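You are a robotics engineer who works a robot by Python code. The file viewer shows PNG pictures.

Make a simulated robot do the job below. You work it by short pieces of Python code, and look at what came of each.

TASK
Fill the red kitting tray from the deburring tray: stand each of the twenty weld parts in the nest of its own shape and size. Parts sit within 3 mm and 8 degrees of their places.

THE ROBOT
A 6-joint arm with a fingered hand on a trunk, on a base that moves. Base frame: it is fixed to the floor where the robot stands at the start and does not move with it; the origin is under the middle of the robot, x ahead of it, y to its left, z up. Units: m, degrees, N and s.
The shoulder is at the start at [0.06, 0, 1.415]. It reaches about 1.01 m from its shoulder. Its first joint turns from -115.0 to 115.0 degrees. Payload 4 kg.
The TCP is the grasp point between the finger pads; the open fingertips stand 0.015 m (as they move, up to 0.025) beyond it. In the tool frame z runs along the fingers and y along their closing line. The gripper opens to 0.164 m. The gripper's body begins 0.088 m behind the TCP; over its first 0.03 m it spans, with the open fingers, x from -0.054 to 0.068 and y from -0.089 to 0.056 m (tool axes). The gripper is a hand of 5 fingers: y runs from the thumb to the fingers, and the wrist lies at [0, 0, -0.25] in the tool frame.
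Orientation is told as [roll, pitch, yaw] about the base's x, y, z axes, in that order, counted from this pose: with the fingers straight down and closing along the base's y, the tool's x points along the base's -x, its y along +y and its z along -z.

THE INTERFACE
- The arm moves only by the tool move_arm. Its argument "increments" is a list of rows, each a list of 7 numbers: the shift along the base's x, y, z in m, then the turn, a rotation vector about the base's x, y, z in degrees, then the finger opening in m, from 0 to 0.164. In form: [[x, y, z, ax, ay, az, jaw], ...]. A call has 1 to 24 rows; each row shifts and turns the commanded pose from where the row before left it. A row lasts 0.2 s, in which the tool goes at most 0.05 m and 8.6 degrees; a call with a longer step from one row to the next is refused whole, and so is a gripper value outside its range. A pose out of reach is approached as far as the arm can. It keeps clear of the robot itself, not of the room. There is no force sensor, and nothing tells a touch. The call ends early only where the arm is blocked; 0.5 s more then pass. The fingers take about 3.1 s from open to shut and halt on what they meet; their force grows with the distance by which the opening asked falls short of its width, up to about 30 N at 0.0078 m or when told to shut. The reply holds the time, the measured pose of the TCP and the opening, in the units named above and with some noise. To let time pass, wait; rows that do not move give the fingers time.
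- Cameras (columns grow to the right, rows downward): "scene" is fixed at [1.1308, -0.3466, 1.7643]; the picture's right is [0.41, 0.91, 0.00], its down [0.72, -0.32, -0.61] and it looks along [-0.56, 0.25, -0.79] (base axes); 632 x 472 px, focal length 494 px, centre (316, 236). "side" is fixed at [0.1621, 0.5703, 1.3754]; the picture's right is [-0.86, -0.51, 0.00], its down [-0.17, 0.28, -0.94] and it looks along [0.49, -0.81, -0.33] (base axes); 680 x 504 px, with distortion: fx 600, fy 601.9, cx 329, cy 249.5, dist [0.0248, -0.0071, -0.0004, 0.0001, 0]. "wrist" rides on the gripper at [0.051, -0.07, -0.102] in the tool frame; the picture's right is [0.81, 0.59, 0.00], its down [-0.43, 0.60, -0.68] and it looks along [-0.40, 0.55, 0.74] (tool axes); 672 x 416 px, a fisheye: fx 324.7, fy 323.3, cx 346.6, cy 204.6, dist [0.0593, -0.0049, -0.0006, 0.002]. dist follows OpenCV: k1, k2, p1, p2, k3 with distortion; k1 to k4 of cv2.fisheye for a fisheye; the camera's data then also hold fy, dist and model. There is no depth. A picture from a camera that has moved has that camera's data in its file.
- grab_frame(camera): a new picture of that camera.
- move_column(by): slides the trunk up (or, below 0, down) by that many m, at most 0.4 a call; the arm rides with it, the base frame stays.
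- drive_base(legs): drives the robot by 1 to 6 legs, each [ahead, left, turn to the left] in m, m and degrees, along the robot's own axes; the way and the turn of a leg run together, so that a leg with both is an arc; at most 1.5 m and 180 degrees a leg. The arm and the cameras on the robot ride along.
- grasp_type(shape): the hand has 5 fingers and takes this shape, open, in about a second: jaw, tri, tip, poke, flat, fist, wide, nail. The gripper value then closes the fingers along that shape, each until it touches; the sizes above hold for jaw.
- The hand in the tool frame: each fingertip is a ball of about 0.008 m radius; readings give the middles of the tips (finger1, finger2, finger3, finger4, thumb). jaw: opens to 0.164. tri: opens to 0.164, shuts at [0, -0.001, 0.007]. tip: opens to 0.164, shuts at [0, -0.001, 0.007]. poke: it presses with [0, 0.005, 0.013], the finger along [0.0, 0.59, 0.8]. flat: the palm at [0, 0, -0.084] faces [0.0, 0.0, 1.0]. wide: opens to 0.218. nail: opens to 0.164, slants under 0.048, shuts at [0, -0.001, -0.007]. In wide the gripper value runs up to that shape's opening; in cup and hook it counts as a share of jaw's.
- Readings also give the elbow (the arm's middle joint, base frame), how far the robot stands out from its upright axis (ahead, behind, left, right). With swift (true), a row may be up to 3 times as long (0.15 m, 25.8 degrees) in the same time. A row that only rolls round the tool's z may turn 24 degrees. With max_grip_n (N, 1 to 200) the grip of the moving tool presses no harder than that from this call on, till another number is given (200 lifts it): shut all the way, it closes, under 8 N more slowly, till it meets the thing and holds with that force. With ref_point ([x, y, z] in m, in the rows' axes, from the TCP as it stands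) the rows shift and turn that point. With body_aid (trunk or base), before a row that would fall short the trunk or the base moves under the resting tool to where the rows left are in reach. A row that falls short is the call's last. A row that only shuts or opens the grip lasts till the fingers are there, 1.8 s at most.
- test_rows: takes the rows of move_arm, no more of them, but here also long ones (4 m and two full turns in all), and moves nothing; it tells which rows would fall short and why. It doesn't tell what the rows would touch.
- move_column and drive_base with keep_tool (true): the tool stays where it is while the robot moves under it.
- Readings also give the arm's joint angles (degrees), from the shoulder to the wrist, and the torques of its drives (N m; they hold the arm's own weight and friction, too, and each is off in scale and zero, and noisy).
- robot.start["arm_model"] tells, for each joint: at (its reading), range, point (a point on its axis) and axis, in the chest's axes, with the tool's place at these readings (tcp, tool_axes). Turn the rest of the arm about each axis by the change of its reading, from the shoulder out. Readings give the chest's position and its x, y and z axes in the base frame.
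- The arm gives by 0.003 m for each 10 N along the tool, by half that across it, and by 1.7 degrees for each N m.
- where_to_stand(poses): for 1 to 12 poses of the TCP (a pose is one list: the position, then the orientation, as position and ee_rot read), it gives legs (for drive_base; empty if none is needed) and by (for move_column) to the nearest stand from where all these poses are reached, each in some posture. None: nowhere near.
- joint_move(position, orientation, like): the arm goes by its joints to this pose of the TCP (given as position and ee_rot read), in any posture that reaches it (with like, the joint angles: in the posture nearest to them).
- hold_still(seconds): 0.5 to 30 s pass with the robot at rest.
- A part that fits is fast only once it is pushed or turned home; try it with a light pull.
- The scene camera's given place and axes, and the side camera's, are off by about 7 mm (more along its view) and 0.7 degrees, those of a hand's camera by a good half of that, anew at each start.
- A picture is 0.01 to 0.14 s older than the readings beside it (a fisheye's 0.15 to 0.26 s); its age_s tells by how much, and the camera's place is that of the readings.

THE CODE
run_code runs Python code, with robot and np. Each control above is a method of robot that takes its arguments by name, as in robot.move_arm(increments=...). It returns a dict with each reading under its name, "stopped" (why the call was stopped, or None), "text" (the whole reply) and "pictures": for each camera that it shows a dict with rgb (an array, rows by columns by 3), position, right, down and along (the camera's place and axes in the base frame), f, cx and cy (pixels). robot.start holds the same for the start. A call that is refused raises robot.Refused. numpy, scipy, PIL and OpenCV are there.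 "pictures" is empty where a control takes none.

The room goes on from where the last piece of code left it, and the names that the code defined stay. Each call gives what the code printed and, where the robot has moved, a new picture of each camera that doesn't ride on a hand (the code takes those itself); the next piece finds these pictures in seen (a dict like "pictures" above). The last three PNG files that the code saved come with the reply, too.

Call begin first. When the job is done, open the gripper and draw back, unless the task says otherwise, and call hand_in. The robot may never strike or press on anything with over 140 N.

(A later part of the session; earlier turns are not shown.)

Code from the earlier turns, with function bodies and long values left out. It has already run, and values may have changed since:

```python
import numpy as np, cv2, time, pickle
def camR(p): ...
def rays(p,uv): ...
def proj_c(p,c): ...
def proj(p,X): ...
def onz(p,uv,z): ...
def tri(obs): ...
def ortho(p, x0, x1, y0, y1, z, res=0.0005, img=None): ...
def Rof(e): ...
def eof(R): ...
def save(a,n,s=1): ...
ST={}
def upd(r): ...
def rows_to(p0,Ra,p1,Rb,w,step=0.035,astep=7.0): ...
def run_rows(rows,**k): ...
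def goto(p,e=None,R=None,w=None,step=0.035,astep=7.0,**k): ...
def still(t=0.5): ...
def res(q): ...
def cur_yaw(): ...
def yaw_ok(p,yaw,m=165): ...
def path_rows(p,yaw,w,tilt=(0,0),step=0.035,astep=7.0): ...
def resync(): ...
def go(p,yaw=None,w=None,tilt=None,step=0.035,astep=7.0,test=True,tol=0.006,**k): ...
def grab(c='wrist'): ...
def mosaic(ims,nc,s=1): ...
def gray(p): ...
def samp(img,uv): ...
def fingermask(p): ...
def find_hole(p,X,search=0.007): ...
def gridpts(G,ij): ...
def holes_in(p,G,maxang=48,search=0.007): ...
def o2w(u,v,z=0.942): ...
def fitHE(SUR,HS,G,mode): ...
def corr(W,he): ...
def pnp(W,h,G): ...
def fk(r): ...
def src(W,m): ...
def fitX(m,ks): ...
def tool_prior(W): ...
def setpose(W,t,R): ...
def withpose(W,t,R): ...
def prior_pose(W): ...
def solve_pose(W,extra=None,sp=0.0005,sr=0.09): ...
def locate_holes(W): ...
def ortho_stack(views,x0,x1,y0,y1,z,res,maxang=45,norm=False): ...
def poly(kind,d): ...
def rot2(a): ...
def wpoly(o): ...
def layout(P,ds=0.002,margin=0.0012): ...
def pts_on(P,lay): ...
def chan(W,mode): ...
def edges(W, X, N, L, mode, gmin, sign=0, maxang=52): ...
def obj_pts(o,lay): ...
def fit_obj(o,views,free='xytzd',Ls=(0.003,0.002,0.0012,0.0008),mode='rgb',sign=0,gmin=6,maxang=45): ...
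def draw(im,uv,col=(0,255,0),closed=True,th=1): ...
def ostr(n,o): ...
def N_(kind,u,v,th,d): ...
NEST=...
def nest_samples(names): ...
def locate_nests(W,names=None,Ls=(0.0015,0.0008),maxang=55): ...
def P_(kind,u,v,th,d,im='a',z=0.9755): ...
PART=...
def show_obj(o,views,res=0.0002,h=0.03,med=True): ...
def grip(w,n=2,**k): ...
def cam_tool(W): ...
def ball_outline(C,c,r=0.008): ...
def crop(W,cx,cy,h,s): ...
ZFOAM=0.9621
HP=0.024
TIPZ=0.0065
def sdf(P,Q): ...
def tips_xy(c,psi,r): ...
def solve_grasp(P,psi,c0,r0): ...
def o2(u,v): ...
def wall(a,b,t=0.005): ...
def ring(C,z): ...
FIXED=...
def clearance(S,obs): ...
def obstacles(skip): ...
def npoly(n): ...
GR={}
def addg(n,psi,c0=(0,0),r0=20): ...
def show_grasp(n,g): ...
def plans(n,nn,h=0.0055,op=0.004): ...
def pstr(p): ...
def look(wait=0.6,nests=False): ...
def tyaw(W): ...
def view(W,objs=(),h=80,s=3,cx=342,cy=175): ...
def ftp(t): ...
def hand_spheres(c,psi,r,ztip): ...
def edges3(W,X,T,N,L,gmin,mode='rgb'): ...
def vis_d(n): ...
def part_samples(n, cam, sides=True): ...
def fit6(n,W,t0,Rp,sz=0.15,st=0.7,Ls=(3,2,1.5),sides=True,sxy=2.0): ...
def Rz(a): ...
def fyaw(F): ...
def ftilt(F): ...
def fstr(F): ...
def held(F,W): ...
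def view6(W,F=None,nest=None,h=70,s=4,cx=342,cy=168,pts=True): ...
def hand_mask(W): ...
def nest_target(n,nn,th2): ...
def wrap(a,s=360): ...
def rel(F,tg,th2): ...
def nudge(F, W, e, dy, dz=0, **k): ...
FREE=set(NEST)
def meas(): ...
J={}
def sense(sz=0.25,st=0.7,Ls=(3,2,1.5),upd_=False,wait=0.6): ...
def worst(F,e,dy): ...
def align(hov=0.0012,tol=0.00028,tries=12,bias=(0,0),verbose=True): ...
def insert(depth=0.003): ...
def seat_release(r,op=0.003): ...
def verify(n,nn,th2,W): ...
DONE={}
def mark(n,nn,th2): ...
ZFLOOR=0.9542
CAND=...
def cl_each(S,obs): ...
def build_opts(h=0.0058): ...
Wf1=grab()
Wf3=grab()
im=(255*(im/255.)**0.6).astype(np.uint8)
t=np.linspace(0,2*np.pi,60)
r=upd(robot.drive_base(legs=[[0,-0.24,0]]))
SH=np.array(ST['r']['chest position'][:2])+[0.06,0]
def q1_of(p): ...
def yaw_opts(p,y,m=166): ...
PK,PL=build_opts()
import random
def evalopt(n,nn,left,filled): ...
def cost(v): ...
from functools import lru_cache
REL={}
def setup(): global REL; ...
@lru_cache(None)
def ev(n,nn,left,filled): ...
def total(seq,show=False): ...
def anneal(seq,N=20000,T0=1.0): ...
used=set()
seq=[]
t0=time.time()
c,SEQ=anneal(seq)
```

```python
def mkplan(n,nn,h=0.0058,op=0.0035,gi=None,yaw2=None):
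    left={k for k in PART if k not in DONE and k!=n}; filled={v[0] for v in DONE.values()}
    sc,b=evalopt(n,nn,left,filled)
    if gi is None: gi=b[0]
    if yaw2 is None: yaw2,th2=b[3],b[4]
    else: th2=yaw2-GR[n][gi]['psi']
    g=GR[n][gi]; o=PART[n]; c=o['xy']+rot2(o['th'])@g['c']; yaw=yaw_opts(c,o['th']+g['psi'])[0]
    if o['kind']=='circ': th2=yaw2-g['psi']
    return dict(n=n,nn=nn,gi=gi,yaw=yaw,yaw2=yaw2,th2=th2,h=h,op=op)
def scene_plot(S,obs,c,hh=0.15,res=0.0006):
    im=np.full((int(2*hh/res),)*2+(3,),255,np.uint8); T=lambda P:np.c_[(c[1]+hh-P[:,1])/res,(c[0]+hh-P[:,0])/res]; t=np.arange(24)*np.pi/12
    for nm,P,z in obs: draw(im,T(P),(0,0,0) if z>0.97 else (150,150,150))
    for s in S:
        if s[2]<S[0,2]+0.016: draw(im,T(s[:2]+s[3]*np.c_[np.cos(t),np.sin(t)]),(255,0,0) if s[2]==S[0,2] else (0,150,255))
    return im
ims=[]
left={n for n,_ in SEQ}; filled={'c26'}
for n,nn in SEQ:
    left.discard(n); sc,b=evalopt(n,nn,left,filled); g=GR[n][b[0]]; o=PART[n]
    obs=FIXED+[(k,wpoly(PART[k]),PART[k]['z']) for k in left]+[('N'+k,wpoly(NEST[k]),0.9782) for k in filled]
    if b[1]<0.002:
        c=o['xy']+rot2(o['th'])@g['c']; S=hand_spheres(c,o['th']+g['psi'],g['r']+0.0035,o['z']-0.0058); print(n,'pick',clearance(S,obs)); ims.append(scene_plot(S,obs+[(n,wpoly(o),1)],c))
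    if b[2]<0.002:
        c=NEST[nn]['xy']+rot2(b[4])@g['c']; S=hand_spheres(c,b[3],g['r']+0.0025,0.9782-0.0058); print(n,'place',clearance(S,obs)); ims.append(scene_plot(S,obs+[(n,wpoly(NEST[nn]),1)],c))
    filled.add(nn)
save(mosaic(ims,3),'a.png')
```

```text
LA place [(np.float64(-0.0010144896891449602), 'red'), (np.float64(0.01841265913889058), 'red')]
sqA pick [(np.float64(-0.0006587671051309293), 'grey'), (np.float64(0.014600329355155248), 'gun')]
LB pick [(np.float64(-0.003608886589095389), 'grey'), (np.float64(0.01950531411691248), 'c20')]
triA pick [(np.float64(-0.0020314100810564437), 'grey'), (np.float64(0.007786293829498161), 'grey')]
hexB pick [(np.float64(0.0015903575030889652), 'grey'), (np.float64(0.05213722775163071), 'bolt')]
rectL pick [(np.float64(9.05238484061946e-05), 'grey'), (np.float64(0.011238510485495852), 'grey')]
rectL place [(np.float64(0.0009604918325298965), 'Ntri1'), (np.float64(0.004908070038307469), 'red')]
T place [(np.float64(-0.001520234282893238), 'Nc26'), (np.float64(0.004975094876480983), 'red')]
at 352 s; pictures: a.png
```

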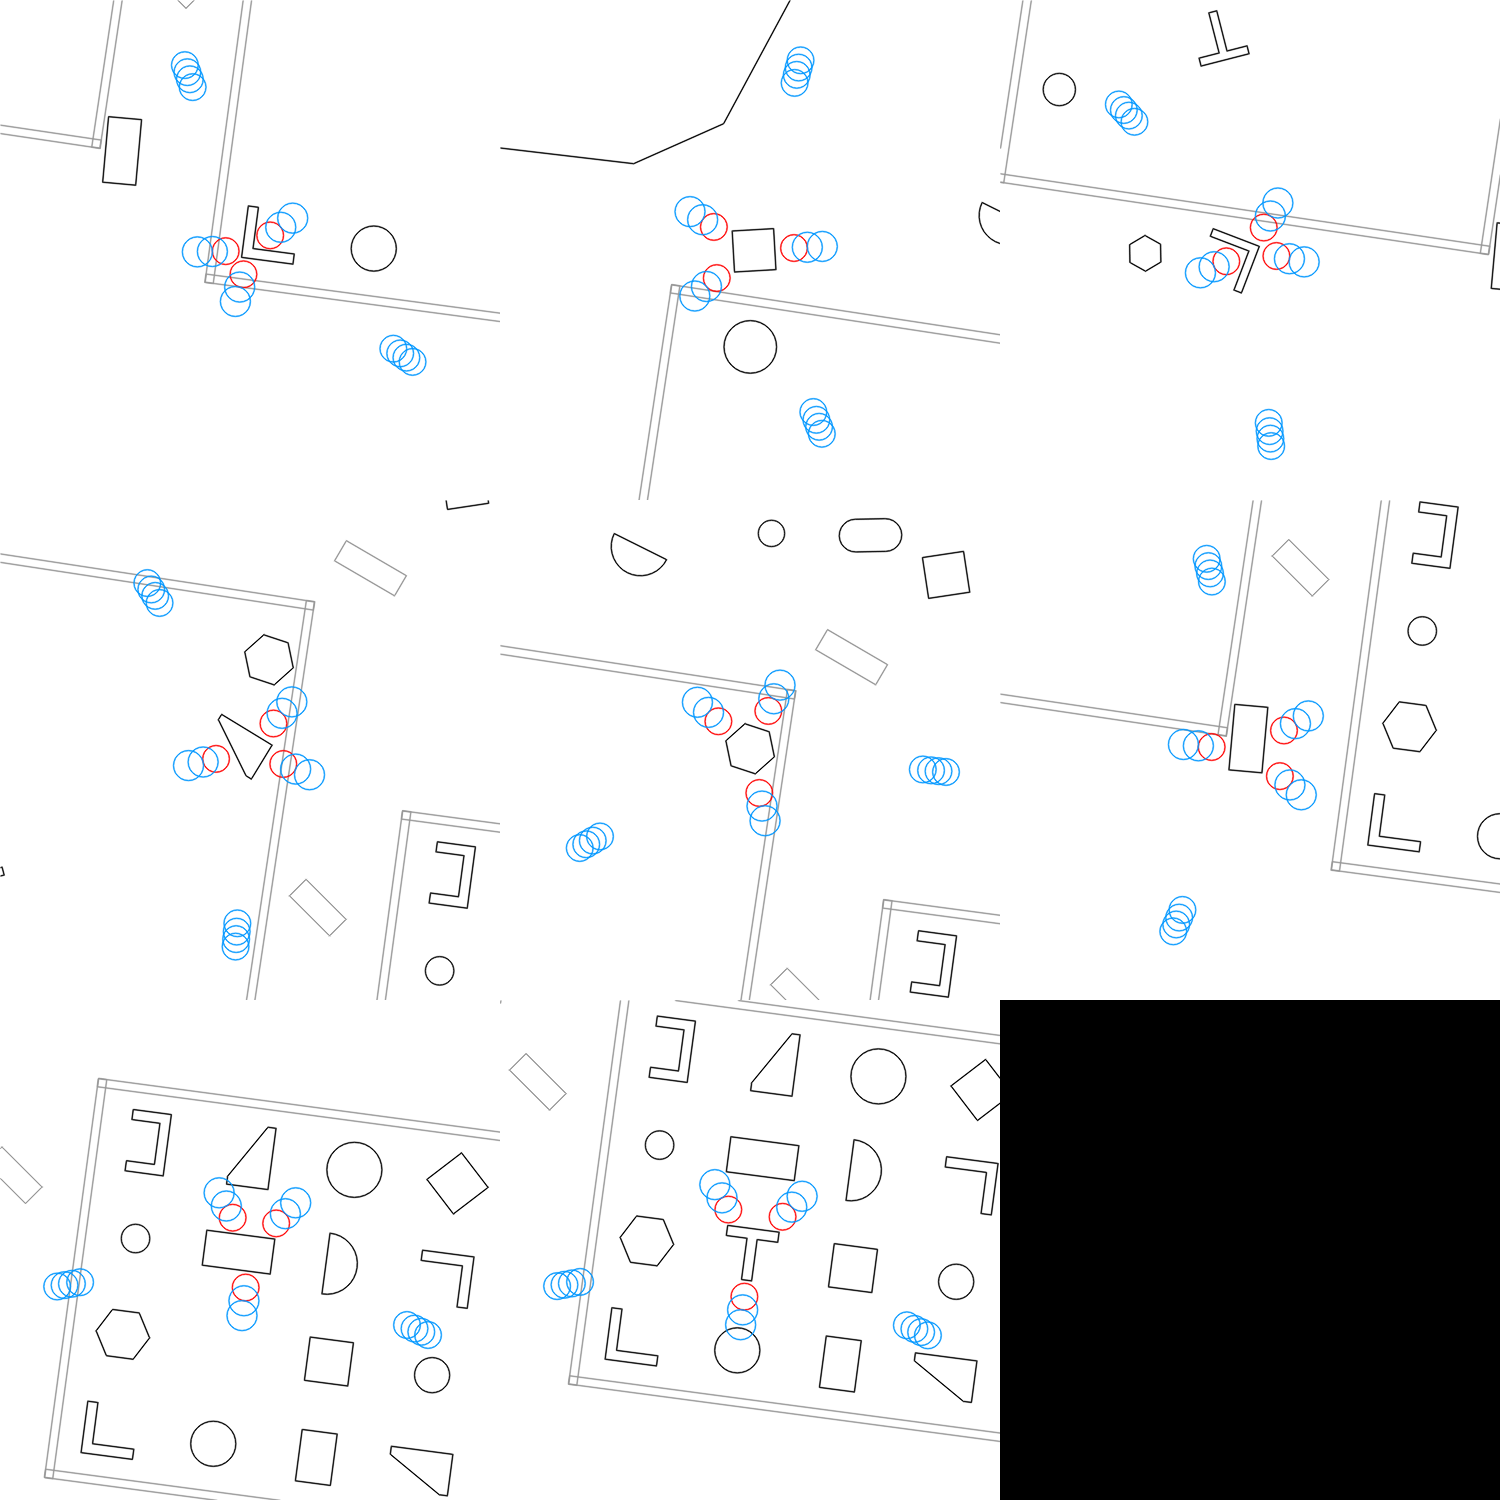

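```python
lib16=r'''
def prism_mask(W,m,P,t,R,h=HP,pad=3):
    X=np.vstack([np.c_[P,np.zeros(len(P))],np.c_[P,np.full(len(P),-h)]])@R.T+t
    if ((X-W['position'])@camR(W)[:,2]).min()<0.02: return
    uv=cv2.convexHull(np.round(proj(W,X)).astype(np.int32)); cv2.fillConvexPoly(m,uv,1); cv2.polylines(m,[uv],True,1,2*pad)
def locate(W,skip=None,heldpose=None,Ls=(0.0015,0.0008),maxang=58):
    m0=W['mask'].copy(); m1=m0.copy()
    if heldpose is not None: prism_mask(W,m1,npoly(skip),*heldpose)
    m2=m1.copy()
    for k,o in PART.items():
        if k!=skip: prism_mask(W,m2,npoly(k),np.r_[o['xy'],o['z']],Rz(o['th']),h=(o['z']-ZFOAM if k in DONE else HP),pad=2)
    Xn_,Nn_=nest_samples(list(FREE)) if FREE else (np.zeros((0,3)),np.zeros((0,3)))
    Xp=[];Np=[]
    for k,o in PART.items():
        if k!=skip and not o.get('unsure'):
            a,b=obj_pts(o,layout(wpoly(o),0.003)); Xp.append(a); Np.append(b)
    Xp=np.vstack(Xp); Np=np.vstack(Np); s=None
    for L in Ls:
        W['mask']=m2; e1=edges(W,Xn_,Nn_,L,'nest',4,1,maxang) if len(Xn_) else (np.zeros(0,int),np.zeros((0,2)),np.zeros((0,2)),0)
        W['mask']=m1; e2=edges(W,Xp,Np,L,'rgb',6,0,maxang); W['mask']=m0
        X=np.vstack([Xn_[e1[0]],Xp[e2[0]]]); uv=np.vstack([e1[1],e2[1]]); nn=np.vstack([e1[2],e2[2]]); sg=np.r_[np.full(len(e1[0]),0.4),np.full(len(e2[0]),0.7)]
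        if len(X)<10: return (0,0,0)
        def extra(t,R): return np.sum((proj_c(W,(X-t)@R)-uv)*nn,1)/sg
        s=solve_pose(W,extra)
    W['lm']=uv
    return len(e1[0]),len(e2[0]),1.48*np.median(abs(s.fun[-len(X):]*sg))
def sense(sz=0.3,st=0.7,Ls=(3,2,1.5),upd_=False,wait=0.6,sides=True):
    W=look(wait); q=locate(W,J['n'],held(J['F'],W)); F=fit6(J['n'],W,*held(J['F'],W),sz=sz,st=st,Ls=Ls,sides=sides); e,dy=rel(F,J['tg'],J['th2'])
    J.update(W=W,Fl=F,e=e,dy=dy,q=q)
    if upd_: J['F']=F
    return W,F,e,dy
def align(hov=0.0012,tol=0.00028,tries=14,bias=(0,0),verbose=True):
    offs=[]
    for it in range(tries):
        W,F,e,dy=sense(); e=e-np.r_[bias,0]; wr=worst(F,e,dy); offs.append(W['TP']-ST['cp'])
        if verbose: print(' al',it,'lm %d %d %.2f h%d'%(*J['q'],len(W['holes'])),'e',np.round(e*1e3,2),'dy %.2f worst %.2f'%(dy,wr*1e3),'tilt',np.round(ftilt(F),1),F['cnt'],'%.2f'%F['rms'],np.round(F['ti']*1e3,2))
        if wr<tol+0.000012*max(0,it-3) and 0.0002<e[2]<hov+0.0009: return True
        m=np.mean(offs[-5:],0); b=(F['t']+F['R']@[0,0,-HP]-W['TP'])[:2]
        d=np.r_[-e[:2]-(rot2(-dy)@b-b),hov-e[2]]; tgt=W['TP']+d-m
        assert np.linalg.norm(d[:2])<0.008 and abs(dy)<15,'large correction'
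        y=ST['ce'][2]-dy
        if np.linalg.norm(tgt-ST['cp'])<0.0008 or e[2]<0.0004: go(ST['cp']+[0,0,0.0015],test=False)
        if tgt[2]<ST['cp'][2]-0.002: go([tgt[0],tgt[1],ST['cp'][2]],y,test=False)
        go(tgt,y,test=False)
    return False
def insert(depth=0.003):
    F0=J['Fl']; J['F']=F0; e0=J['e']; J['Wh']=J['W']; J['Fh']=F0
    go(ST['cp']-[0,0,e0[2]+depth],test=False)
    W,F,e,dy=sense(sz=1.5,st=2,Ls=(5,3,2,1.5),sides=False)
    sh=(F['ti']-F0['ti'])*1e3
    C=cam_tool(W); px=proj(C,F['ti'])[0]-proj(C,F0['ti'])[0]
    print(' ins e',np.round(e*1e3,2),'dy %.2f'%dy,'tilt',np.round(ftilt(F),1),'shift in hand',np.round(sh,2),'px',np.round(px,1),F['cnt'],'%.2f'%F['rms'])
    return e[2]<-0.0015 and np.linalg.norm(ftilt(F))<5 and np.linalg.norm(px)<2
ZS=1.03
def wof(r): return 2*(r-0.0078)
def approach(p):
    n=p['n']; o=PART[n]; g=p.get('g') or GR[n][p['gi']]; J.clear(); J.update(n=n,nn=p['nn'],p=p,g=g,th2=p['th2'],ims=[])
    if p['nn']: J['tg']=nest_target(n,p['nn'],p['th2'])
    c=o['xy']+rot2(o['th'])@g['c']; zg=o['z']-p['h']+TIPZ
    if ST['cp'][2]<ZS-0.001: go([*ST['cp'][:2],ZS],step=0.02)
    go([*c,ZS],p['yaw'],w=wof(g['r']+p['op']),step=0.04,astep=8); go([*c,zg+0.017],step=0.015)
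    offs=[]
    for it in range(5):
        W=look(); q=locate(W,n); F=fit6(n,W,np.r_[o['xy'],o['z']],Rz(o['th']),sz=0.02,st=0.05,sides=False,Ls=(4,2.5,1.5))
        th=fyaw(F) if o['kind']!='circ' else o['th']; c=F['t'][:2]+rot2(th)@g['c']; tgt=np.r_[c,zg]; dy=wrap(tyaw(W)-th-g['psi']); offs.append(W['TP']-ST['cp']); e=W['TP']-tgt
        print(' ap',it,'lm %d %d %.2f h%d'%(*q,len(W['holes'])),'part moved',np.round(F['q'][[0,1,5]],2),F['cnt'],'%.2f'%F['rms'],'e',np.round(e*1e3,2),'dy %.2f'%dy)
        if it==0:
            assert np.linalg.norm(F['q'][:2])<2.5 and F['cnt'][0]>12,'part not found'
            J['ims'].append(view6(W,F))
        elif np.linalg.norm(e[:2])<0.0006+0.0001*it and abs(e[2])<0.0008: break
        if it==0: go([*(tgt-np.mean(offs,0))[:2],ST['cp'][2]],ST['ce'][2]-dy,test=False); dy=0
        go(tgt-np.mean(offs,0),ST['ce'][2]-dy,step=0.009,test=False)
    J['W']=W; J['F']=F
def close_lift(force=3,lift=0.03):
    n=J['n']; g=J['g']; F=J['F']; o=PART[n]
    grip(max(0.002,wof(g['r'])-0.007),3,max_grip_n=force)
    W=look(0.8); locate(W,n,(F['t'],F['R'])); F=fit6(n,W,F['t'],F['R'],sz=0.15,st=0.3,sides=False,Ls=(4,2.5,1.5)); J['F']=F; J['Wg']=W
    print(' shut w',ST['w'],fstr(F)); print('   tips',np.round(np.array(ST['r']['fingertips'])*1e3,1).tolist()); J['ims'].append(view6(W,F))
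    go(ST['cp']+[0,0,0.004],step=0.002,test=False); go(ST['cp']+[0,0,lift-0.004],step=0.01,test=False)
    W=look(); F1=fit6(n,W,*held(F,W),sz=0.4,st=1.5,Ls=(4,3,2,1.5)); print(' lift w',ST['w'],fstr(F1)); J['ims'].append(view6(W,F1)); J['F']=F1; J['W']=W
    return F1['cnt'][0]>12 and np.linalg.norm(F1['q'][:3])<2.5 and F1['rms']<0.6
def carry():
    p=J['p']; F=J['F']; W=J['W']; Rt=Rof([0,0,p['yaw2']]); Rp=Rt@F['Ri']
    dy=0 if PART[J['n']]['kind']=='circ' else wrap(np.degrees(np.arctan2(Rp[1,0],Rp[0,0]))-J['th2']); y=p['yaw2']-dy; Rt=Rof([0,0,y])
    b=Rt@(F['ti']+F['Ri']@[0,0,-HP]); tp=np.r_[J['tg'],ZFOAM]-b
    go([*ST['cp'][:2],ZS],step=0.015); go([*tp[:2],ZS],y,step=0.03,astep=7); go(tp+[0,0,0.005],step=0.012)
def seat_release(op=0.0025,above=0.0):
    t,R=held(J['F'],J['W']); dz=(t[2]-HP)-ZFLOOR-above
    if dz>0.0005: go(ST['cp']-[0,0,dz],step=0.0025,test=False)
    W,F,e,dy=sense(sz=1.0,st=1.5,sides=False); J['ims'].append(view6(W,F,NEST[J['nn']]))
    print(' seated top z %.4f'%F['t'][2],'shift',np.round((F['ti']-J['F']['ti'])*1e3,2),'tilt',np.round(ftilt(F),1),'w',ST['w'])
    assert F['t'][2]<ZFLOOR+HP+0.0025+above,'not deep enough'
    grip(wof(J['g']['r']+op),3); still(0.5)
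    go(ST['cp']+[0,0,0.022],step=0.008,test=False)
    n=J['n']; W=look(); FREE.discard(J['nn']); locate(W,n,(np.r_[J['tg'],ZFLOOR+HP],Rz(J['th2']))); F=verify(n,J['nn'],J['th2'],W); J['ims'].append(view6(W,F,NEST[J['nn']],pts=False,cy=150))
    ok=abs(F['t'][2]-ZFLOOR-HP)<0.002 and F['cnt'][0]>10
    mark(n,J['nn'],J['th2'])
    F=fit6(n,W,np.r_[J['tg'],ZFLOOR+HP],Rz(J['th2']),sz=0.02,st=0.05,sides=False); PART[n].update(xy=F['t'][:2],th=fyaw(F),d=vis_d(n)); print(' rests at',np.round(F['q'][[0,1,5]],2),'%.2f'%F['rms'])
    return ok
def showJ(extra=()): save(mosaic(J['ims']+list(extra),3),'a.png')
'''
open('lib16.py','w').write(lib16); exec(lib16)
p=mkplan('Lun','Lun',h=0.0055); print(p)
approach(p); print(close_lift()); showJ([view6(J['W'])])
```

```text
{'n': 'Lun', 'nn': 'Lun', 'gi': 0, 'yaw': np.float64(29.746919339507073), 'yaw2': np.float64(37.57437376391145), 'th2': np.float64(-97.42562623608855), 'h': 0.0055, 'op': 0.0035}
 ap 0 lm 52 49 0.29 h4 part moved [-0.24  0.26  0.2 ] [63, 0, 0] 0.58 e [ 3.27 -2.87 15.26] dy -0.10
 ap 1 lm 41 42 0.24 h2 part moved [ 0.02 -0.21 -0.74] [55, 0, 0] 0.48 e [-1.77  0.68  1.1 ] dy 0.85
 ap 2 lm 39 41 0.19 h2 part moved [ 0.13 -0.24 -0.86] [55, 0, 0] 0.38 e [-0.72  0.14  0.97] dy 0.29
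 ap 3 lm 37 41 0.22 h2 part moved [ 0.16 -0.22 -0.71] [56, 0, 0] 0.41 e [-0.47 -0.08  0.25] dy -0.37
 shut w 0.003 q [-0.67  0.57  0.03  0.13 -0.04 -0.94] sd [0.08 0.19 0.29 0.3  0.39] tilt [ 0.1 -0. ] n [38, 0, 0] rms 0.20 hand [  6.89 -14.57   1.15]
   tips [[102.2, -33.1, -1.8], [6.6, 8.1, 7.7], [-6.5, 9.3, 6.9], [-102.7, -33.0, -1.7], [0.0, -10.1, 6.3]]
 lift w 0.0036 q [-0.52 -0.58  0.12  2.4  -0.63  1.13] sd [0.07 0.26 0.68 0.75 0.32] tilt [ 2.3 -0.5] n [38, 1, 9] rms 0.35 hand [  7.62 -14.83   1.04]
True
at 369 s; pictures: scene, side, a.png
```

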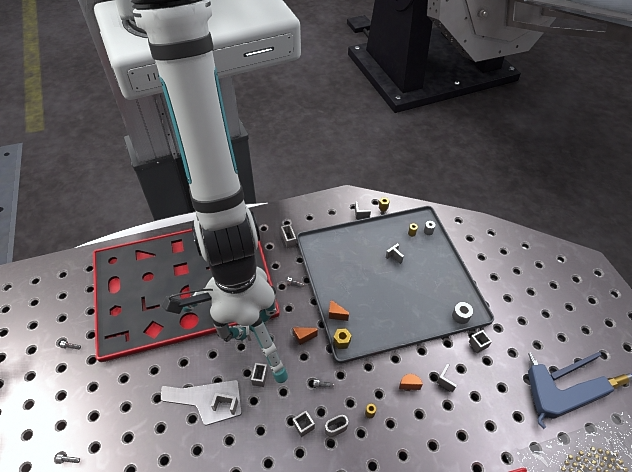

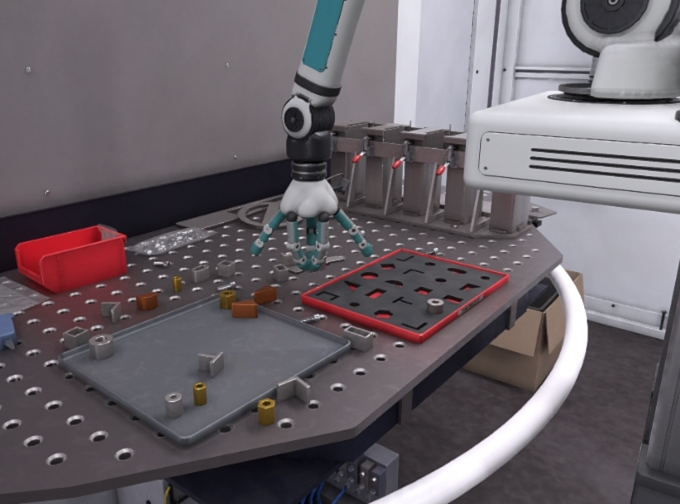

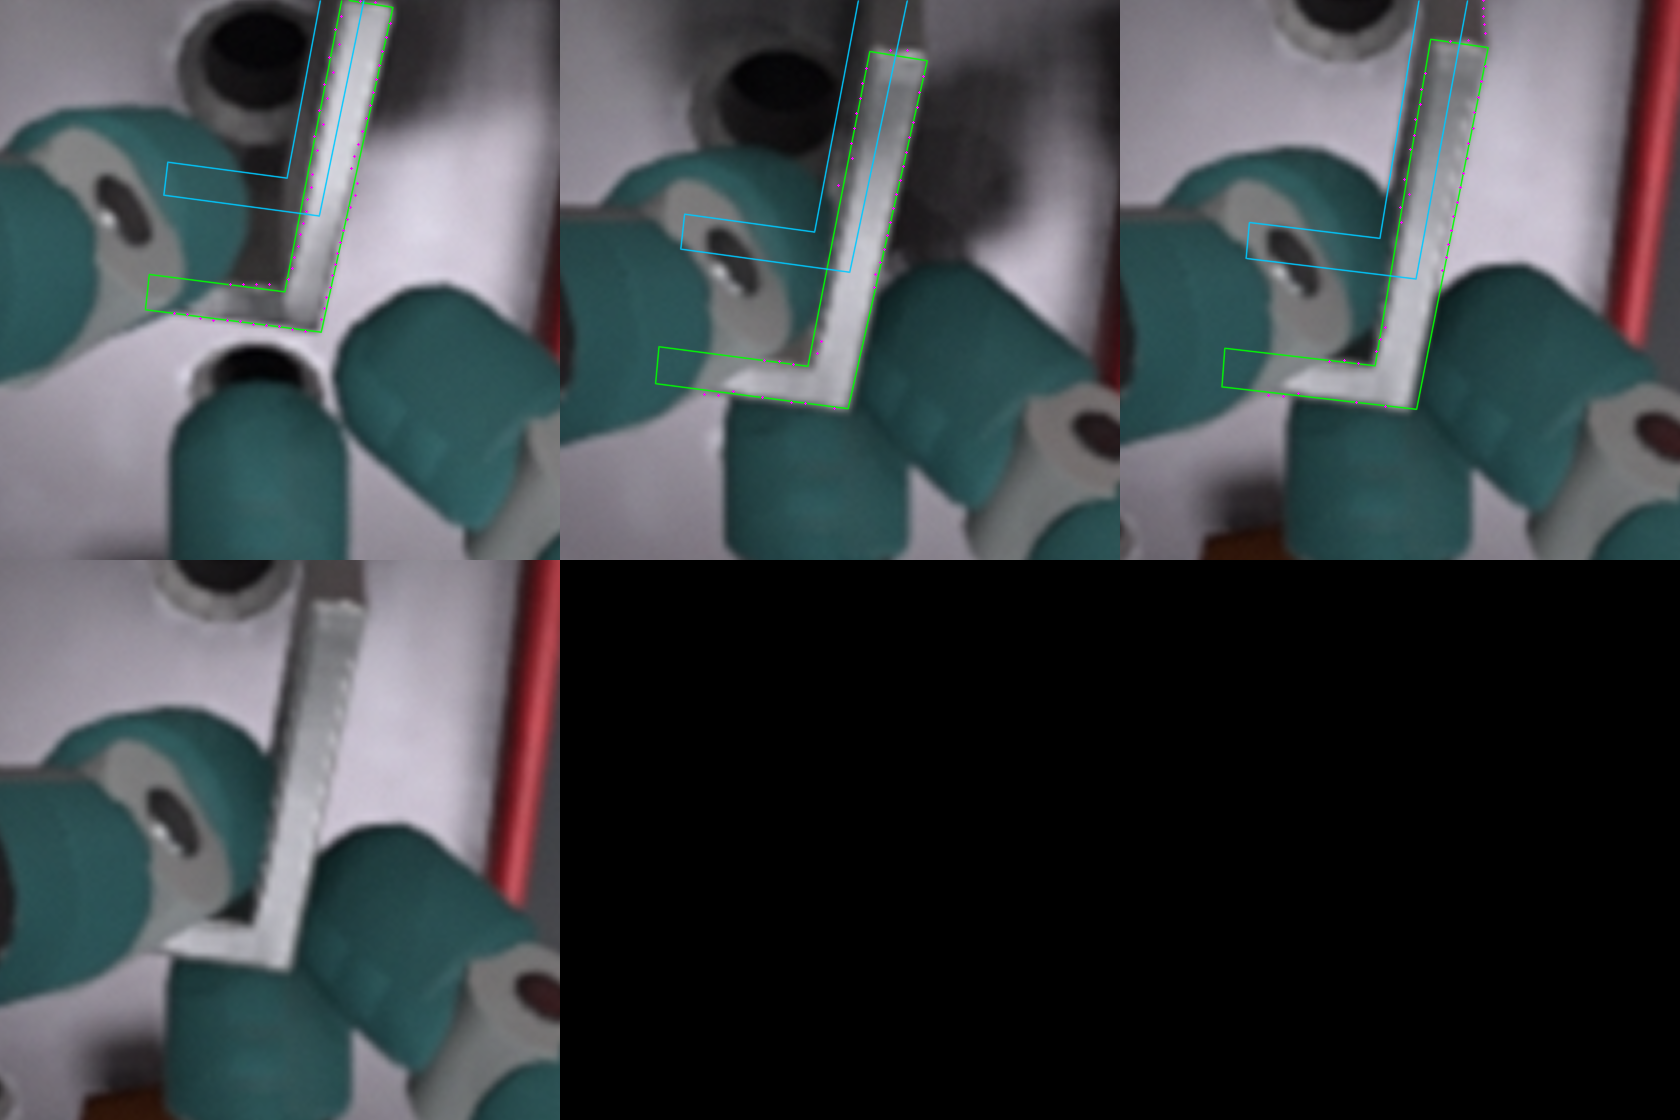

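```python
_v6=view6
def view6(W,F=None,nest=None,h=93,s=3,cx=342,cy=150,pts=True): return _v6(W,F,nest,h,s,cx,cy,pts)
ims=[view6(J['Wg']),view6(J['W'],J['F']),view6(J['W'])]
for t in (2,3):
    W=look(t); F=fit6('Lun',W,*held(J['F'],W),sz=0.4,st=1.5); print(fstr(F)); 
ims+=[view6(W,F),view6(W)]
save(mosaic(ims,3),'a.png')
```

```text
q [-0.26  0.01 -0.01  0.23  0.47 -1.23] sd [0.07 0.26 0.79 0.66 0.35] tilt [ 2.5 -0. ] n [37, 1, 10] rms 0.34 hand [  7.85 -14.7    1.06]
q [-0.17  0.    0.02  0.43  0.3  -1.26] sd [0.07 0.26 0.77 0.71 0.34] tilt [ 2.7 -0.2] n [36, 1, 10] rms 0.37 hand [  7.77 -14.75   1.02]
at 374 s; pictures: scene, side, a.png
```

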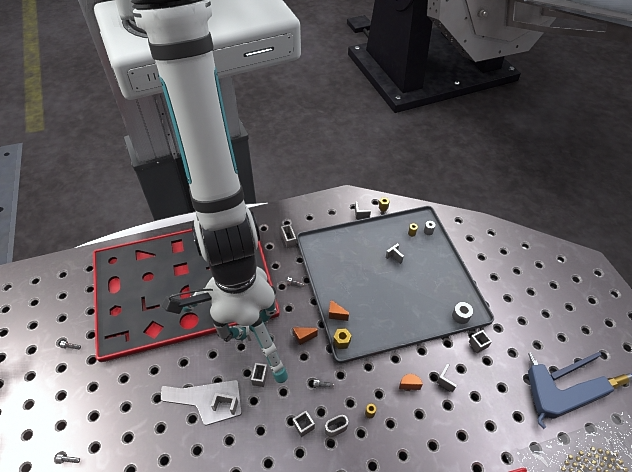

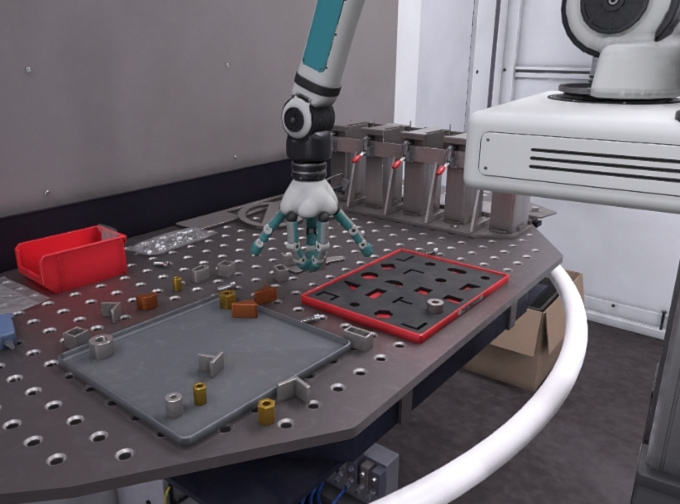

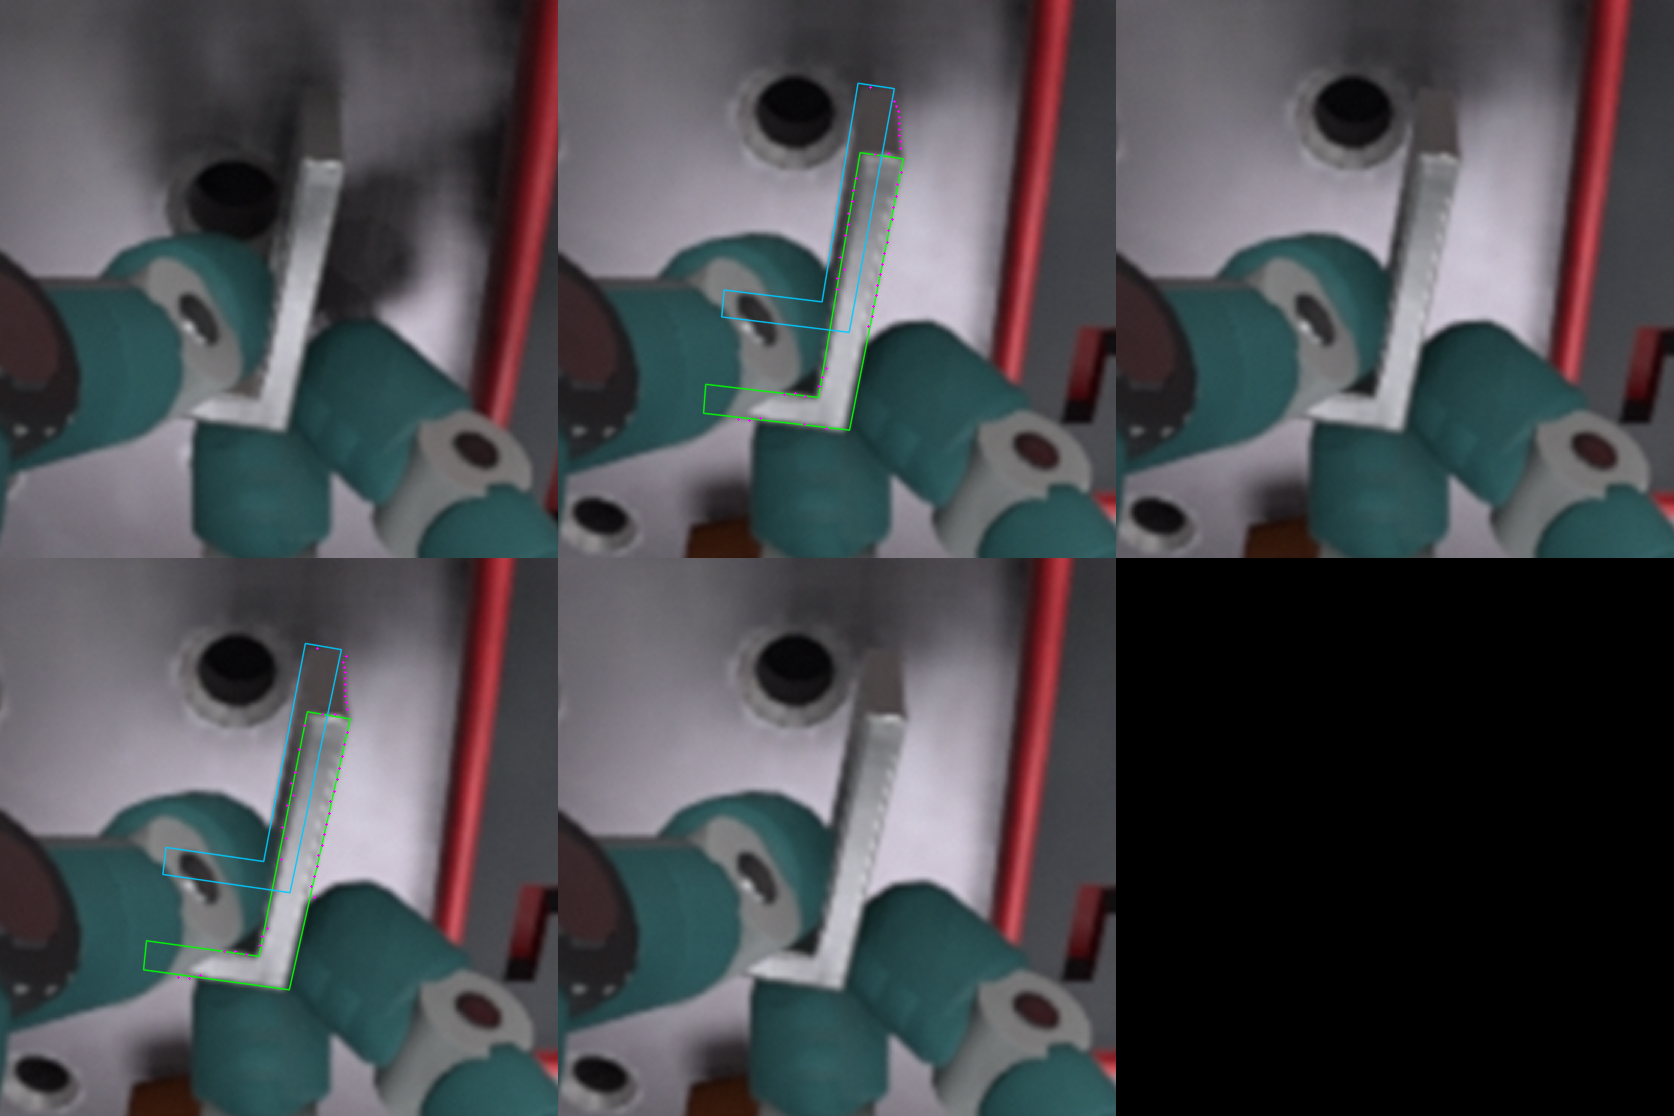

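```python
lib17=r'''
def rel(F,tg,th2):
    b=F['t']+F['R']@[0,0,-HP]; e=b-np.r_[tg,ZFOAM]; P=npoly(F['n']); e[2]+=(P@F['R'][2,:2]).min()
    return e,(0. if PART[F['n']]['kind']=='circ' else wrap(fyaw(F)-th2))
def gk(p,y=None,**k): return go(p,y,tilt=tuple(ST['ce'][:2]),test=False,**k)
def align(hov=0.0012,tol=0.00028,tries=14,bias=(0,0),ybias=0,level=True):
    offs=[]
    for it in range(tries):
        W,F,e,dy=sense(); e=e-np.r_[bias,0]; dy-=ybias; wr=worst(F,e,dy); offs.append(W['TP']-ST['cp']); tl=ftilt(F)
        print(' al',it,'lm %d %d %.2f h%d'%(*J['q'],len(W['holes'])),'e',np.round(e*1e3,2),'dy %.2f worst %.2f'%(dy,wr*1e3),'tilt',np.round(tl,1),F['cnt'],'%.2f'%F['rms'],np.round(F['ti']*1e3,2))
        if wr<tol+0.000012*max(0,it-3) and 0.0002<e[2]<hov+0.0009: return True
        nt=ST['ce'][:2].copy()
        if level and it<3 and np.linalg.norm(tl)>1.2:
            nt=nt-tl; nt*=min(1,3.0/np.linalg.norm(nt))
        y=ST['ce'][2]-dy; dR=Rof([*nt,y])@Rof(ST['ce']).T
        F2=dict(F,t=W['TP']+dR@(F['t']-W['TP']),R=dR@F['R']); e2,_=rel(F2,J['tg'],J['th2']); e2=e2-np.r_[bias,0]
        m=np.mean(offs[-4:],0); d=np.r_[-e2[:2],hov-e2[2]]; tgt=W['TP']+d-m
        assert np.linalg.norm(d[:2])<0.008 and abs(dy)<15,'large correction'
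        if np.linalg.norm(tgt-ST['cp'])<0.0008 or e[2]<0.0004: gk(ST['cp']+[0,0,0.0015])
        if tgt[2]<ST['cp'][2]-0.002: go([tgt[0],tgt[1],ST['cp'][2]],y,tilt=tuple(nt),test=False)
        go(tgt,y,tilt=tuple(nt),test=False)
    return False
def insert(depth=0.003):
    F0=J['Fl']; J['F']=F0; e0=J['e']; J['Wh']=J['W']; J['Fh']=F0; J['ims'].append(view6(J['W'],F0,NEST[J['nn']]))
    gk(ST['cp']-[0,0,e0[2]+depth])
    W,F,e,dy=sense(sz=1.5,st=2,Ls=(5,3,2,1.5),sides=False)
    sh=(F['ti']-F0['ti'])*1e3
    C=cam_tool(W); px=proj(C,F['ti'])[0]-proj(C,F0['ti'])[0]
    print(' ins e',np.round(e*1e3,2),'dy %.2f'%dy,'tilt',np.round(ftilt(F),1),'shift in hand',np.round(sh,2),'px',np.round(px,1),F['cnt'],'%.2f'%F['rms'])
    J['ims'].append(view6(W,F,NEST[J['nn']]))
    return e[2]<-0.0015 and np.linalg.norm(ftilt(F))<5 and np.linalg.norm(px)<2
def seat_release(op=0.0025,above=0.0):
    t,R=held(J['F'],J['W']); dz=(t[2]-HP)-ZFLOOR-above
    if dz>0.0005: gk(ST['cp']-[0,0,dz],step=0.0025)
    W,F,e,dy=sense(sz=1.0,st=1.5,sides=False)
    print(' seated top z %.4f'%F['t'][2],'shift',np.round((F['ti']-J['F']['ti'])*1e3,2),'tilt',np.round(ftilt(F),1),'w',ST['w'])
    assert F['t'][2]<ZFLOOR+HP+0.0025+above,'not deep enough'
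    grip(wof(J['g']['r']+op),3); still(0.5)
    gk(ST['cp']+[0,0,0.022],step=0.008)
    n=J['n']; W=look(); FREE.discard(J['nn']); locate(W,n,(np.r_[J['tg'],ZFLOOR+HP],Rz(J['th2']))); F=verify(n,J['nn'],J['th2'],W); J['ims'].append(view6(W,F,NEST[J['nn']],pts=False,cy=130))
    ok=abs(F['t'][2]-ZFLOOR-HP)<0.002 and F['cnt'][0]>10
    mark(n,J['nn'],J['th2'])
    F=fit6(n,W,np.r_[J['tg'],ZFLOOR+HP],Rz(J['th2']),sz=0.02,st=0.05,sides=False); PART[n].update(xy=F['t'][:2],th=fyaw(F),d=vis_d(n)); print(' rests at',np.round(F['q'][[0,1,5]],2),'%.2f'%F['rms'])
    return ok
'''
open('lib17.py','w').write(lib17); exec(lib17)
J['F']=F; J['W']=W; J['ims']=[]
carry(); ok=align(); print(ok); showJ([view6(J['W'],J['Fl'],NEST['Lun']),view6(J['W'])])
```

```text
al 0 lm 61 0 0.21 h4 e [ 2.29 -1.96  5.01] dy 0.71 worst 2.76 tilt [2.8 0.5] [34, 2, 10] 0.22 [  7.66 -15.26   1.03]
 al 1 lm 62 0 0.22 h2 e [-0.15  0.64  0.11] dy 0.16 worst 0.64 tilt [ 1.3 -1.9] [36, 2, 9] 0.19 [  7.68 -15.25   1.07]
 al 2 lm 76 0 0.20 h3 e [-0.68 -0.23  0.95] dy -0.42 worst 0.78 tilt [ 0.3 -0.8] [36, 2, 7] 0.18 [  7.68 -15.26   1.08]
 al 3 lm 75 0 0.19 h3 e [-0.19  0.22  0.63] dy 0.14 worst 0.26 tilt [ 0.2 -0.9] [36, 2, 8] 0.17 [  7.67 -15.24   1.09]
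True
at 384 s; pictures: scene, side, a.png
```

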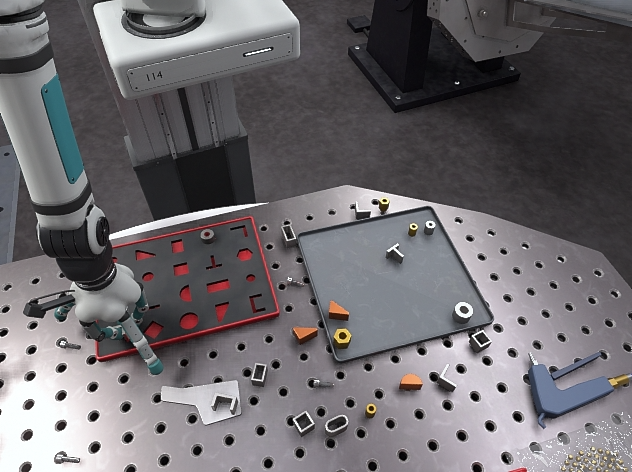

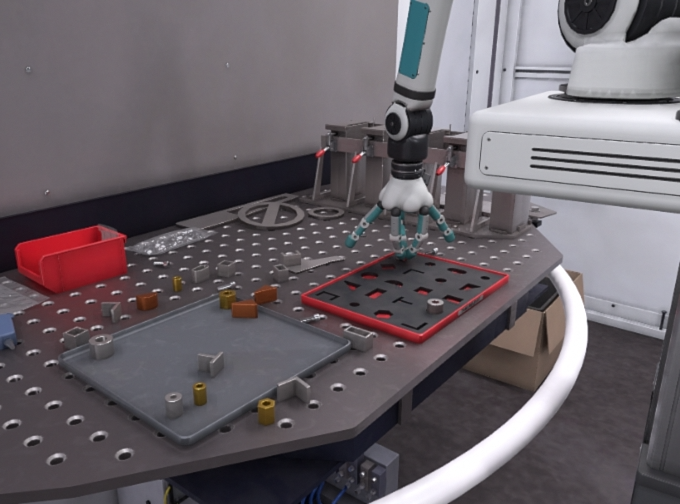

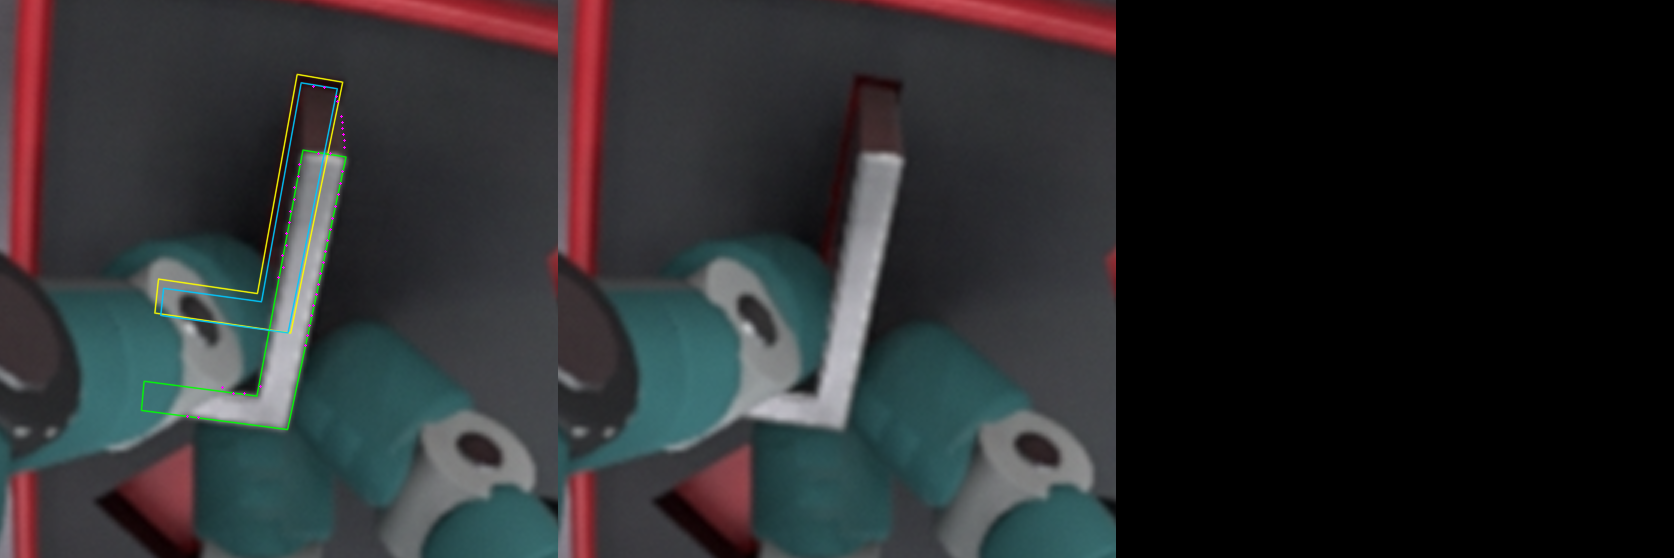

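```python
ok=insert()
if ok: print(seat_release())
showJ([view6(J['W'])])
```

```text
ins e [-0.09 -0.04 -2.66] dy 0.17 tilt [ 0.1 -1.4] shift in hand [ 0.02 -0.02 -0.03] px [ 0. -0.] [38, 0, 0] 0.15
 seated top z 0.9784 shift [-0.02  0.36  0.14] tilt [ 0.1 -1.3] w 0.0027
 check Lun in Lun: off [-0.59 -0.05 -0.64] dyaw -2.0 tilt [-0.3 -0.2] [46, 0, 0] 0.20
 rests at [-0.56 -0.29 -2.06] 0.20
True
at 391 s; pictures: scene, side, a.png
```

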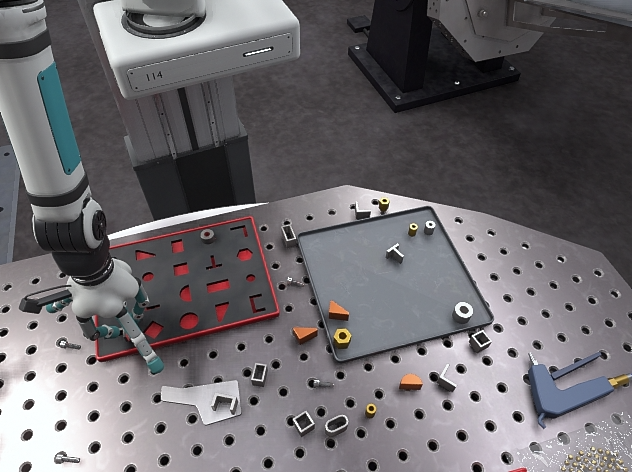

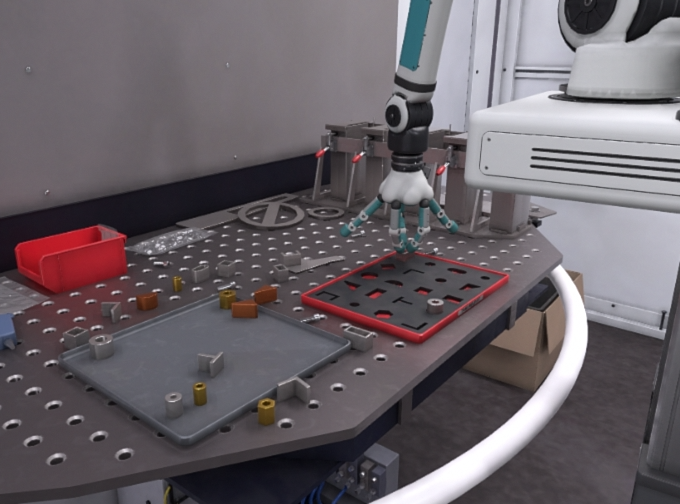

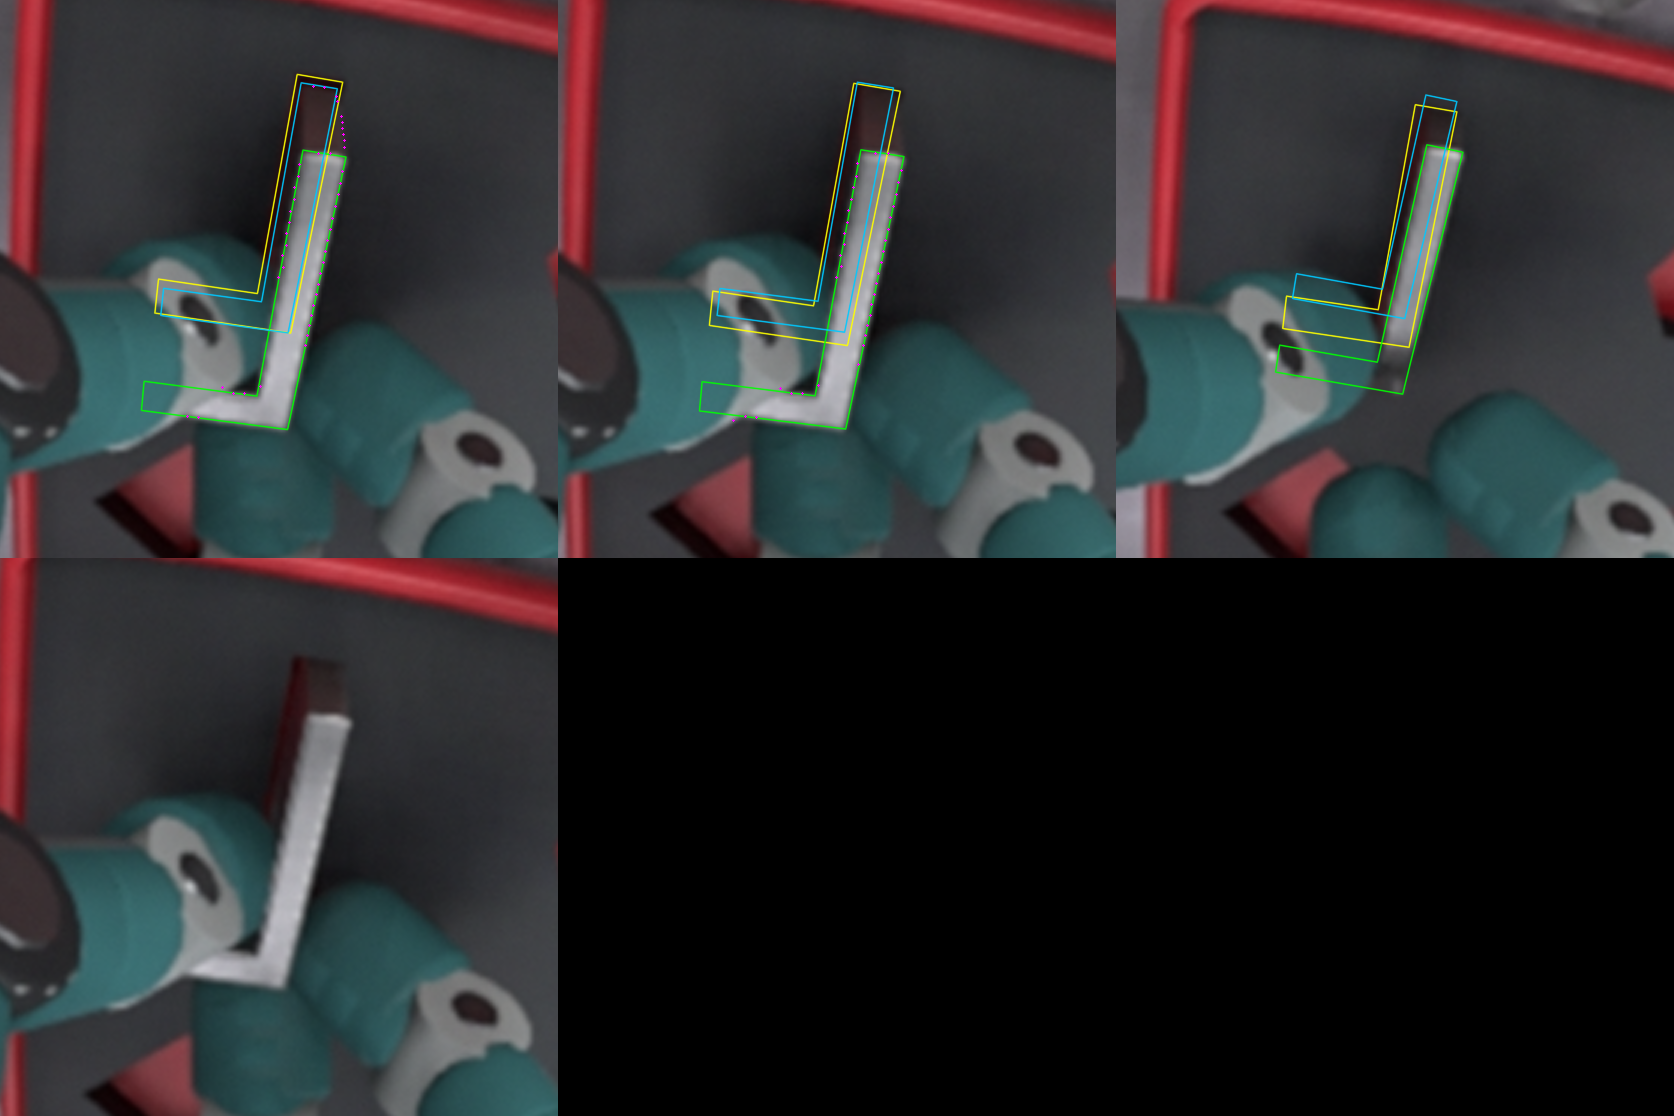

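```python
def recenter():
    d=ST['p']-ST['cp']
    if np.linalg.norm(d)>0.0018: print(' recentre',np.round(d*1e3,1)); ST['cp']=ST['cp']+0.8*d
def up(): 
    gk([*ST['cp'][:2],ZS],step=0.02); still(); recenter()
def pickup(n,nn,force=3,**k):
    up(); p=mkplan(n,nn,**k); g=GR[n][p['gi']]; o=PART[n]; obs=obstacles(n)
    c=o['xy']+rot2(o['th'])@g['c']; cl=clearance(hand_spheres(c,p['yaw'],g['r']+p['op'],o['z']-p['h']),obs)
    c=nest_target(n,nn,p['th2'])+rot2(p['th2'])@g['c']; cl2=clearance(hand_spheres(c,p['yaw2'],g['r']+0.0025,ZFLOOR+HP-p['h']),obs); p.update(cl=cl,cl2=cl2); print(pstr(p))
    approach(p); return close_lift(force)
def place(above=0.0,op=0.0025,**k):
    carry()
    if not align(**k): print('NOT ALIGNED'); J['ims'].append(view6(J['W'],J['Fl'],NEST[J['nn']])); return False
    if not insert(): print('BLOCKED'); gk(ST['cp']+[0,0,0.005]); return False
    return seat_release(above=above,op=op)
ok=pickup('LA','L2',h=0.0048)
if ok: print(place(above=0.002))
showJ()
```

```text
recentre [ 2.9 -1.3 -0.2]
LA    ->L2     g0 yaw -193.7 ->   37.5 pick: 8.7(half) 12.4(grey) place: -0.1(red) 18.9(red)
 ap 0 lm 0 59 0.38 h5 part moved [-0.13 -0.43  0.83] [35, 0, 0] 0.54 e [-0.45 -1.73 17.26] dy -0.50
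 ap 1 lm 0 52 0.30 h7 part moved [ 0.   -0.18 -0.6 ] [54, 0, 0] 0.60 e [-0.3   0.62  0.03] dy 1.45
 shut w 0.0054 q [-1.05  0.22  0.01 -0.02  0.12  1.61] sd [0.15 0.13 0.29 0.29 0.42] tilt [-0.   0.1] n [30, 0, 0] rms 0.23 hand [ -0.27 -14.65   1.68]
   tips [[102.1, -33.3, -2.2], [5.9, 9.1, 6.6], [-6.9, 8.6, 7.1], [-102.7, -32.9, -2.1], [0.2, -10.8, 5.1]]
 lift w 0.0058 q [ 0.2   0.16  0.02 -1.13  0.33 -0.46] sd [0.2  0.19 0.66 0.58 0.47] tilt [-1.1  0.6] n [29, 2, 10] rms 0.35 hand [ -0.11 -14.85   1.66]
Traceback (most recent call last):
  File "code47", line 17, in <module>
    if ok: print(place(above=0.002))
                 ~~~~~^^^^^^^^^^^^^
  File "code47", line 12, in place
    carry()
    ~~~~~^^
RuntimeError: reach: would fall short: row 16, 17 (row 16: joint 3 at its end (1 is at the shoulder); short by 0.028 m and 13.0 degrees; no clear posture reaches the last pose from here; it does with the base -0.071 m ahead and 0.071 to the left; it does with the tool turned by [-9.0, 12.0, 0.0] degrees about the base axes; with body_aid the robot looks for a place from which the rows are in reach)
fingertips at the last pose, as now bent (base frame): [[0.424, -0.3, 1.033], [0.473, -0.208, 1.023], [0.484, -0.201, 1.023], [0.584, -0.175, 1.032], [0.49, -0.221, 1.024]]
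at 408 s; pictures: scene, side
```

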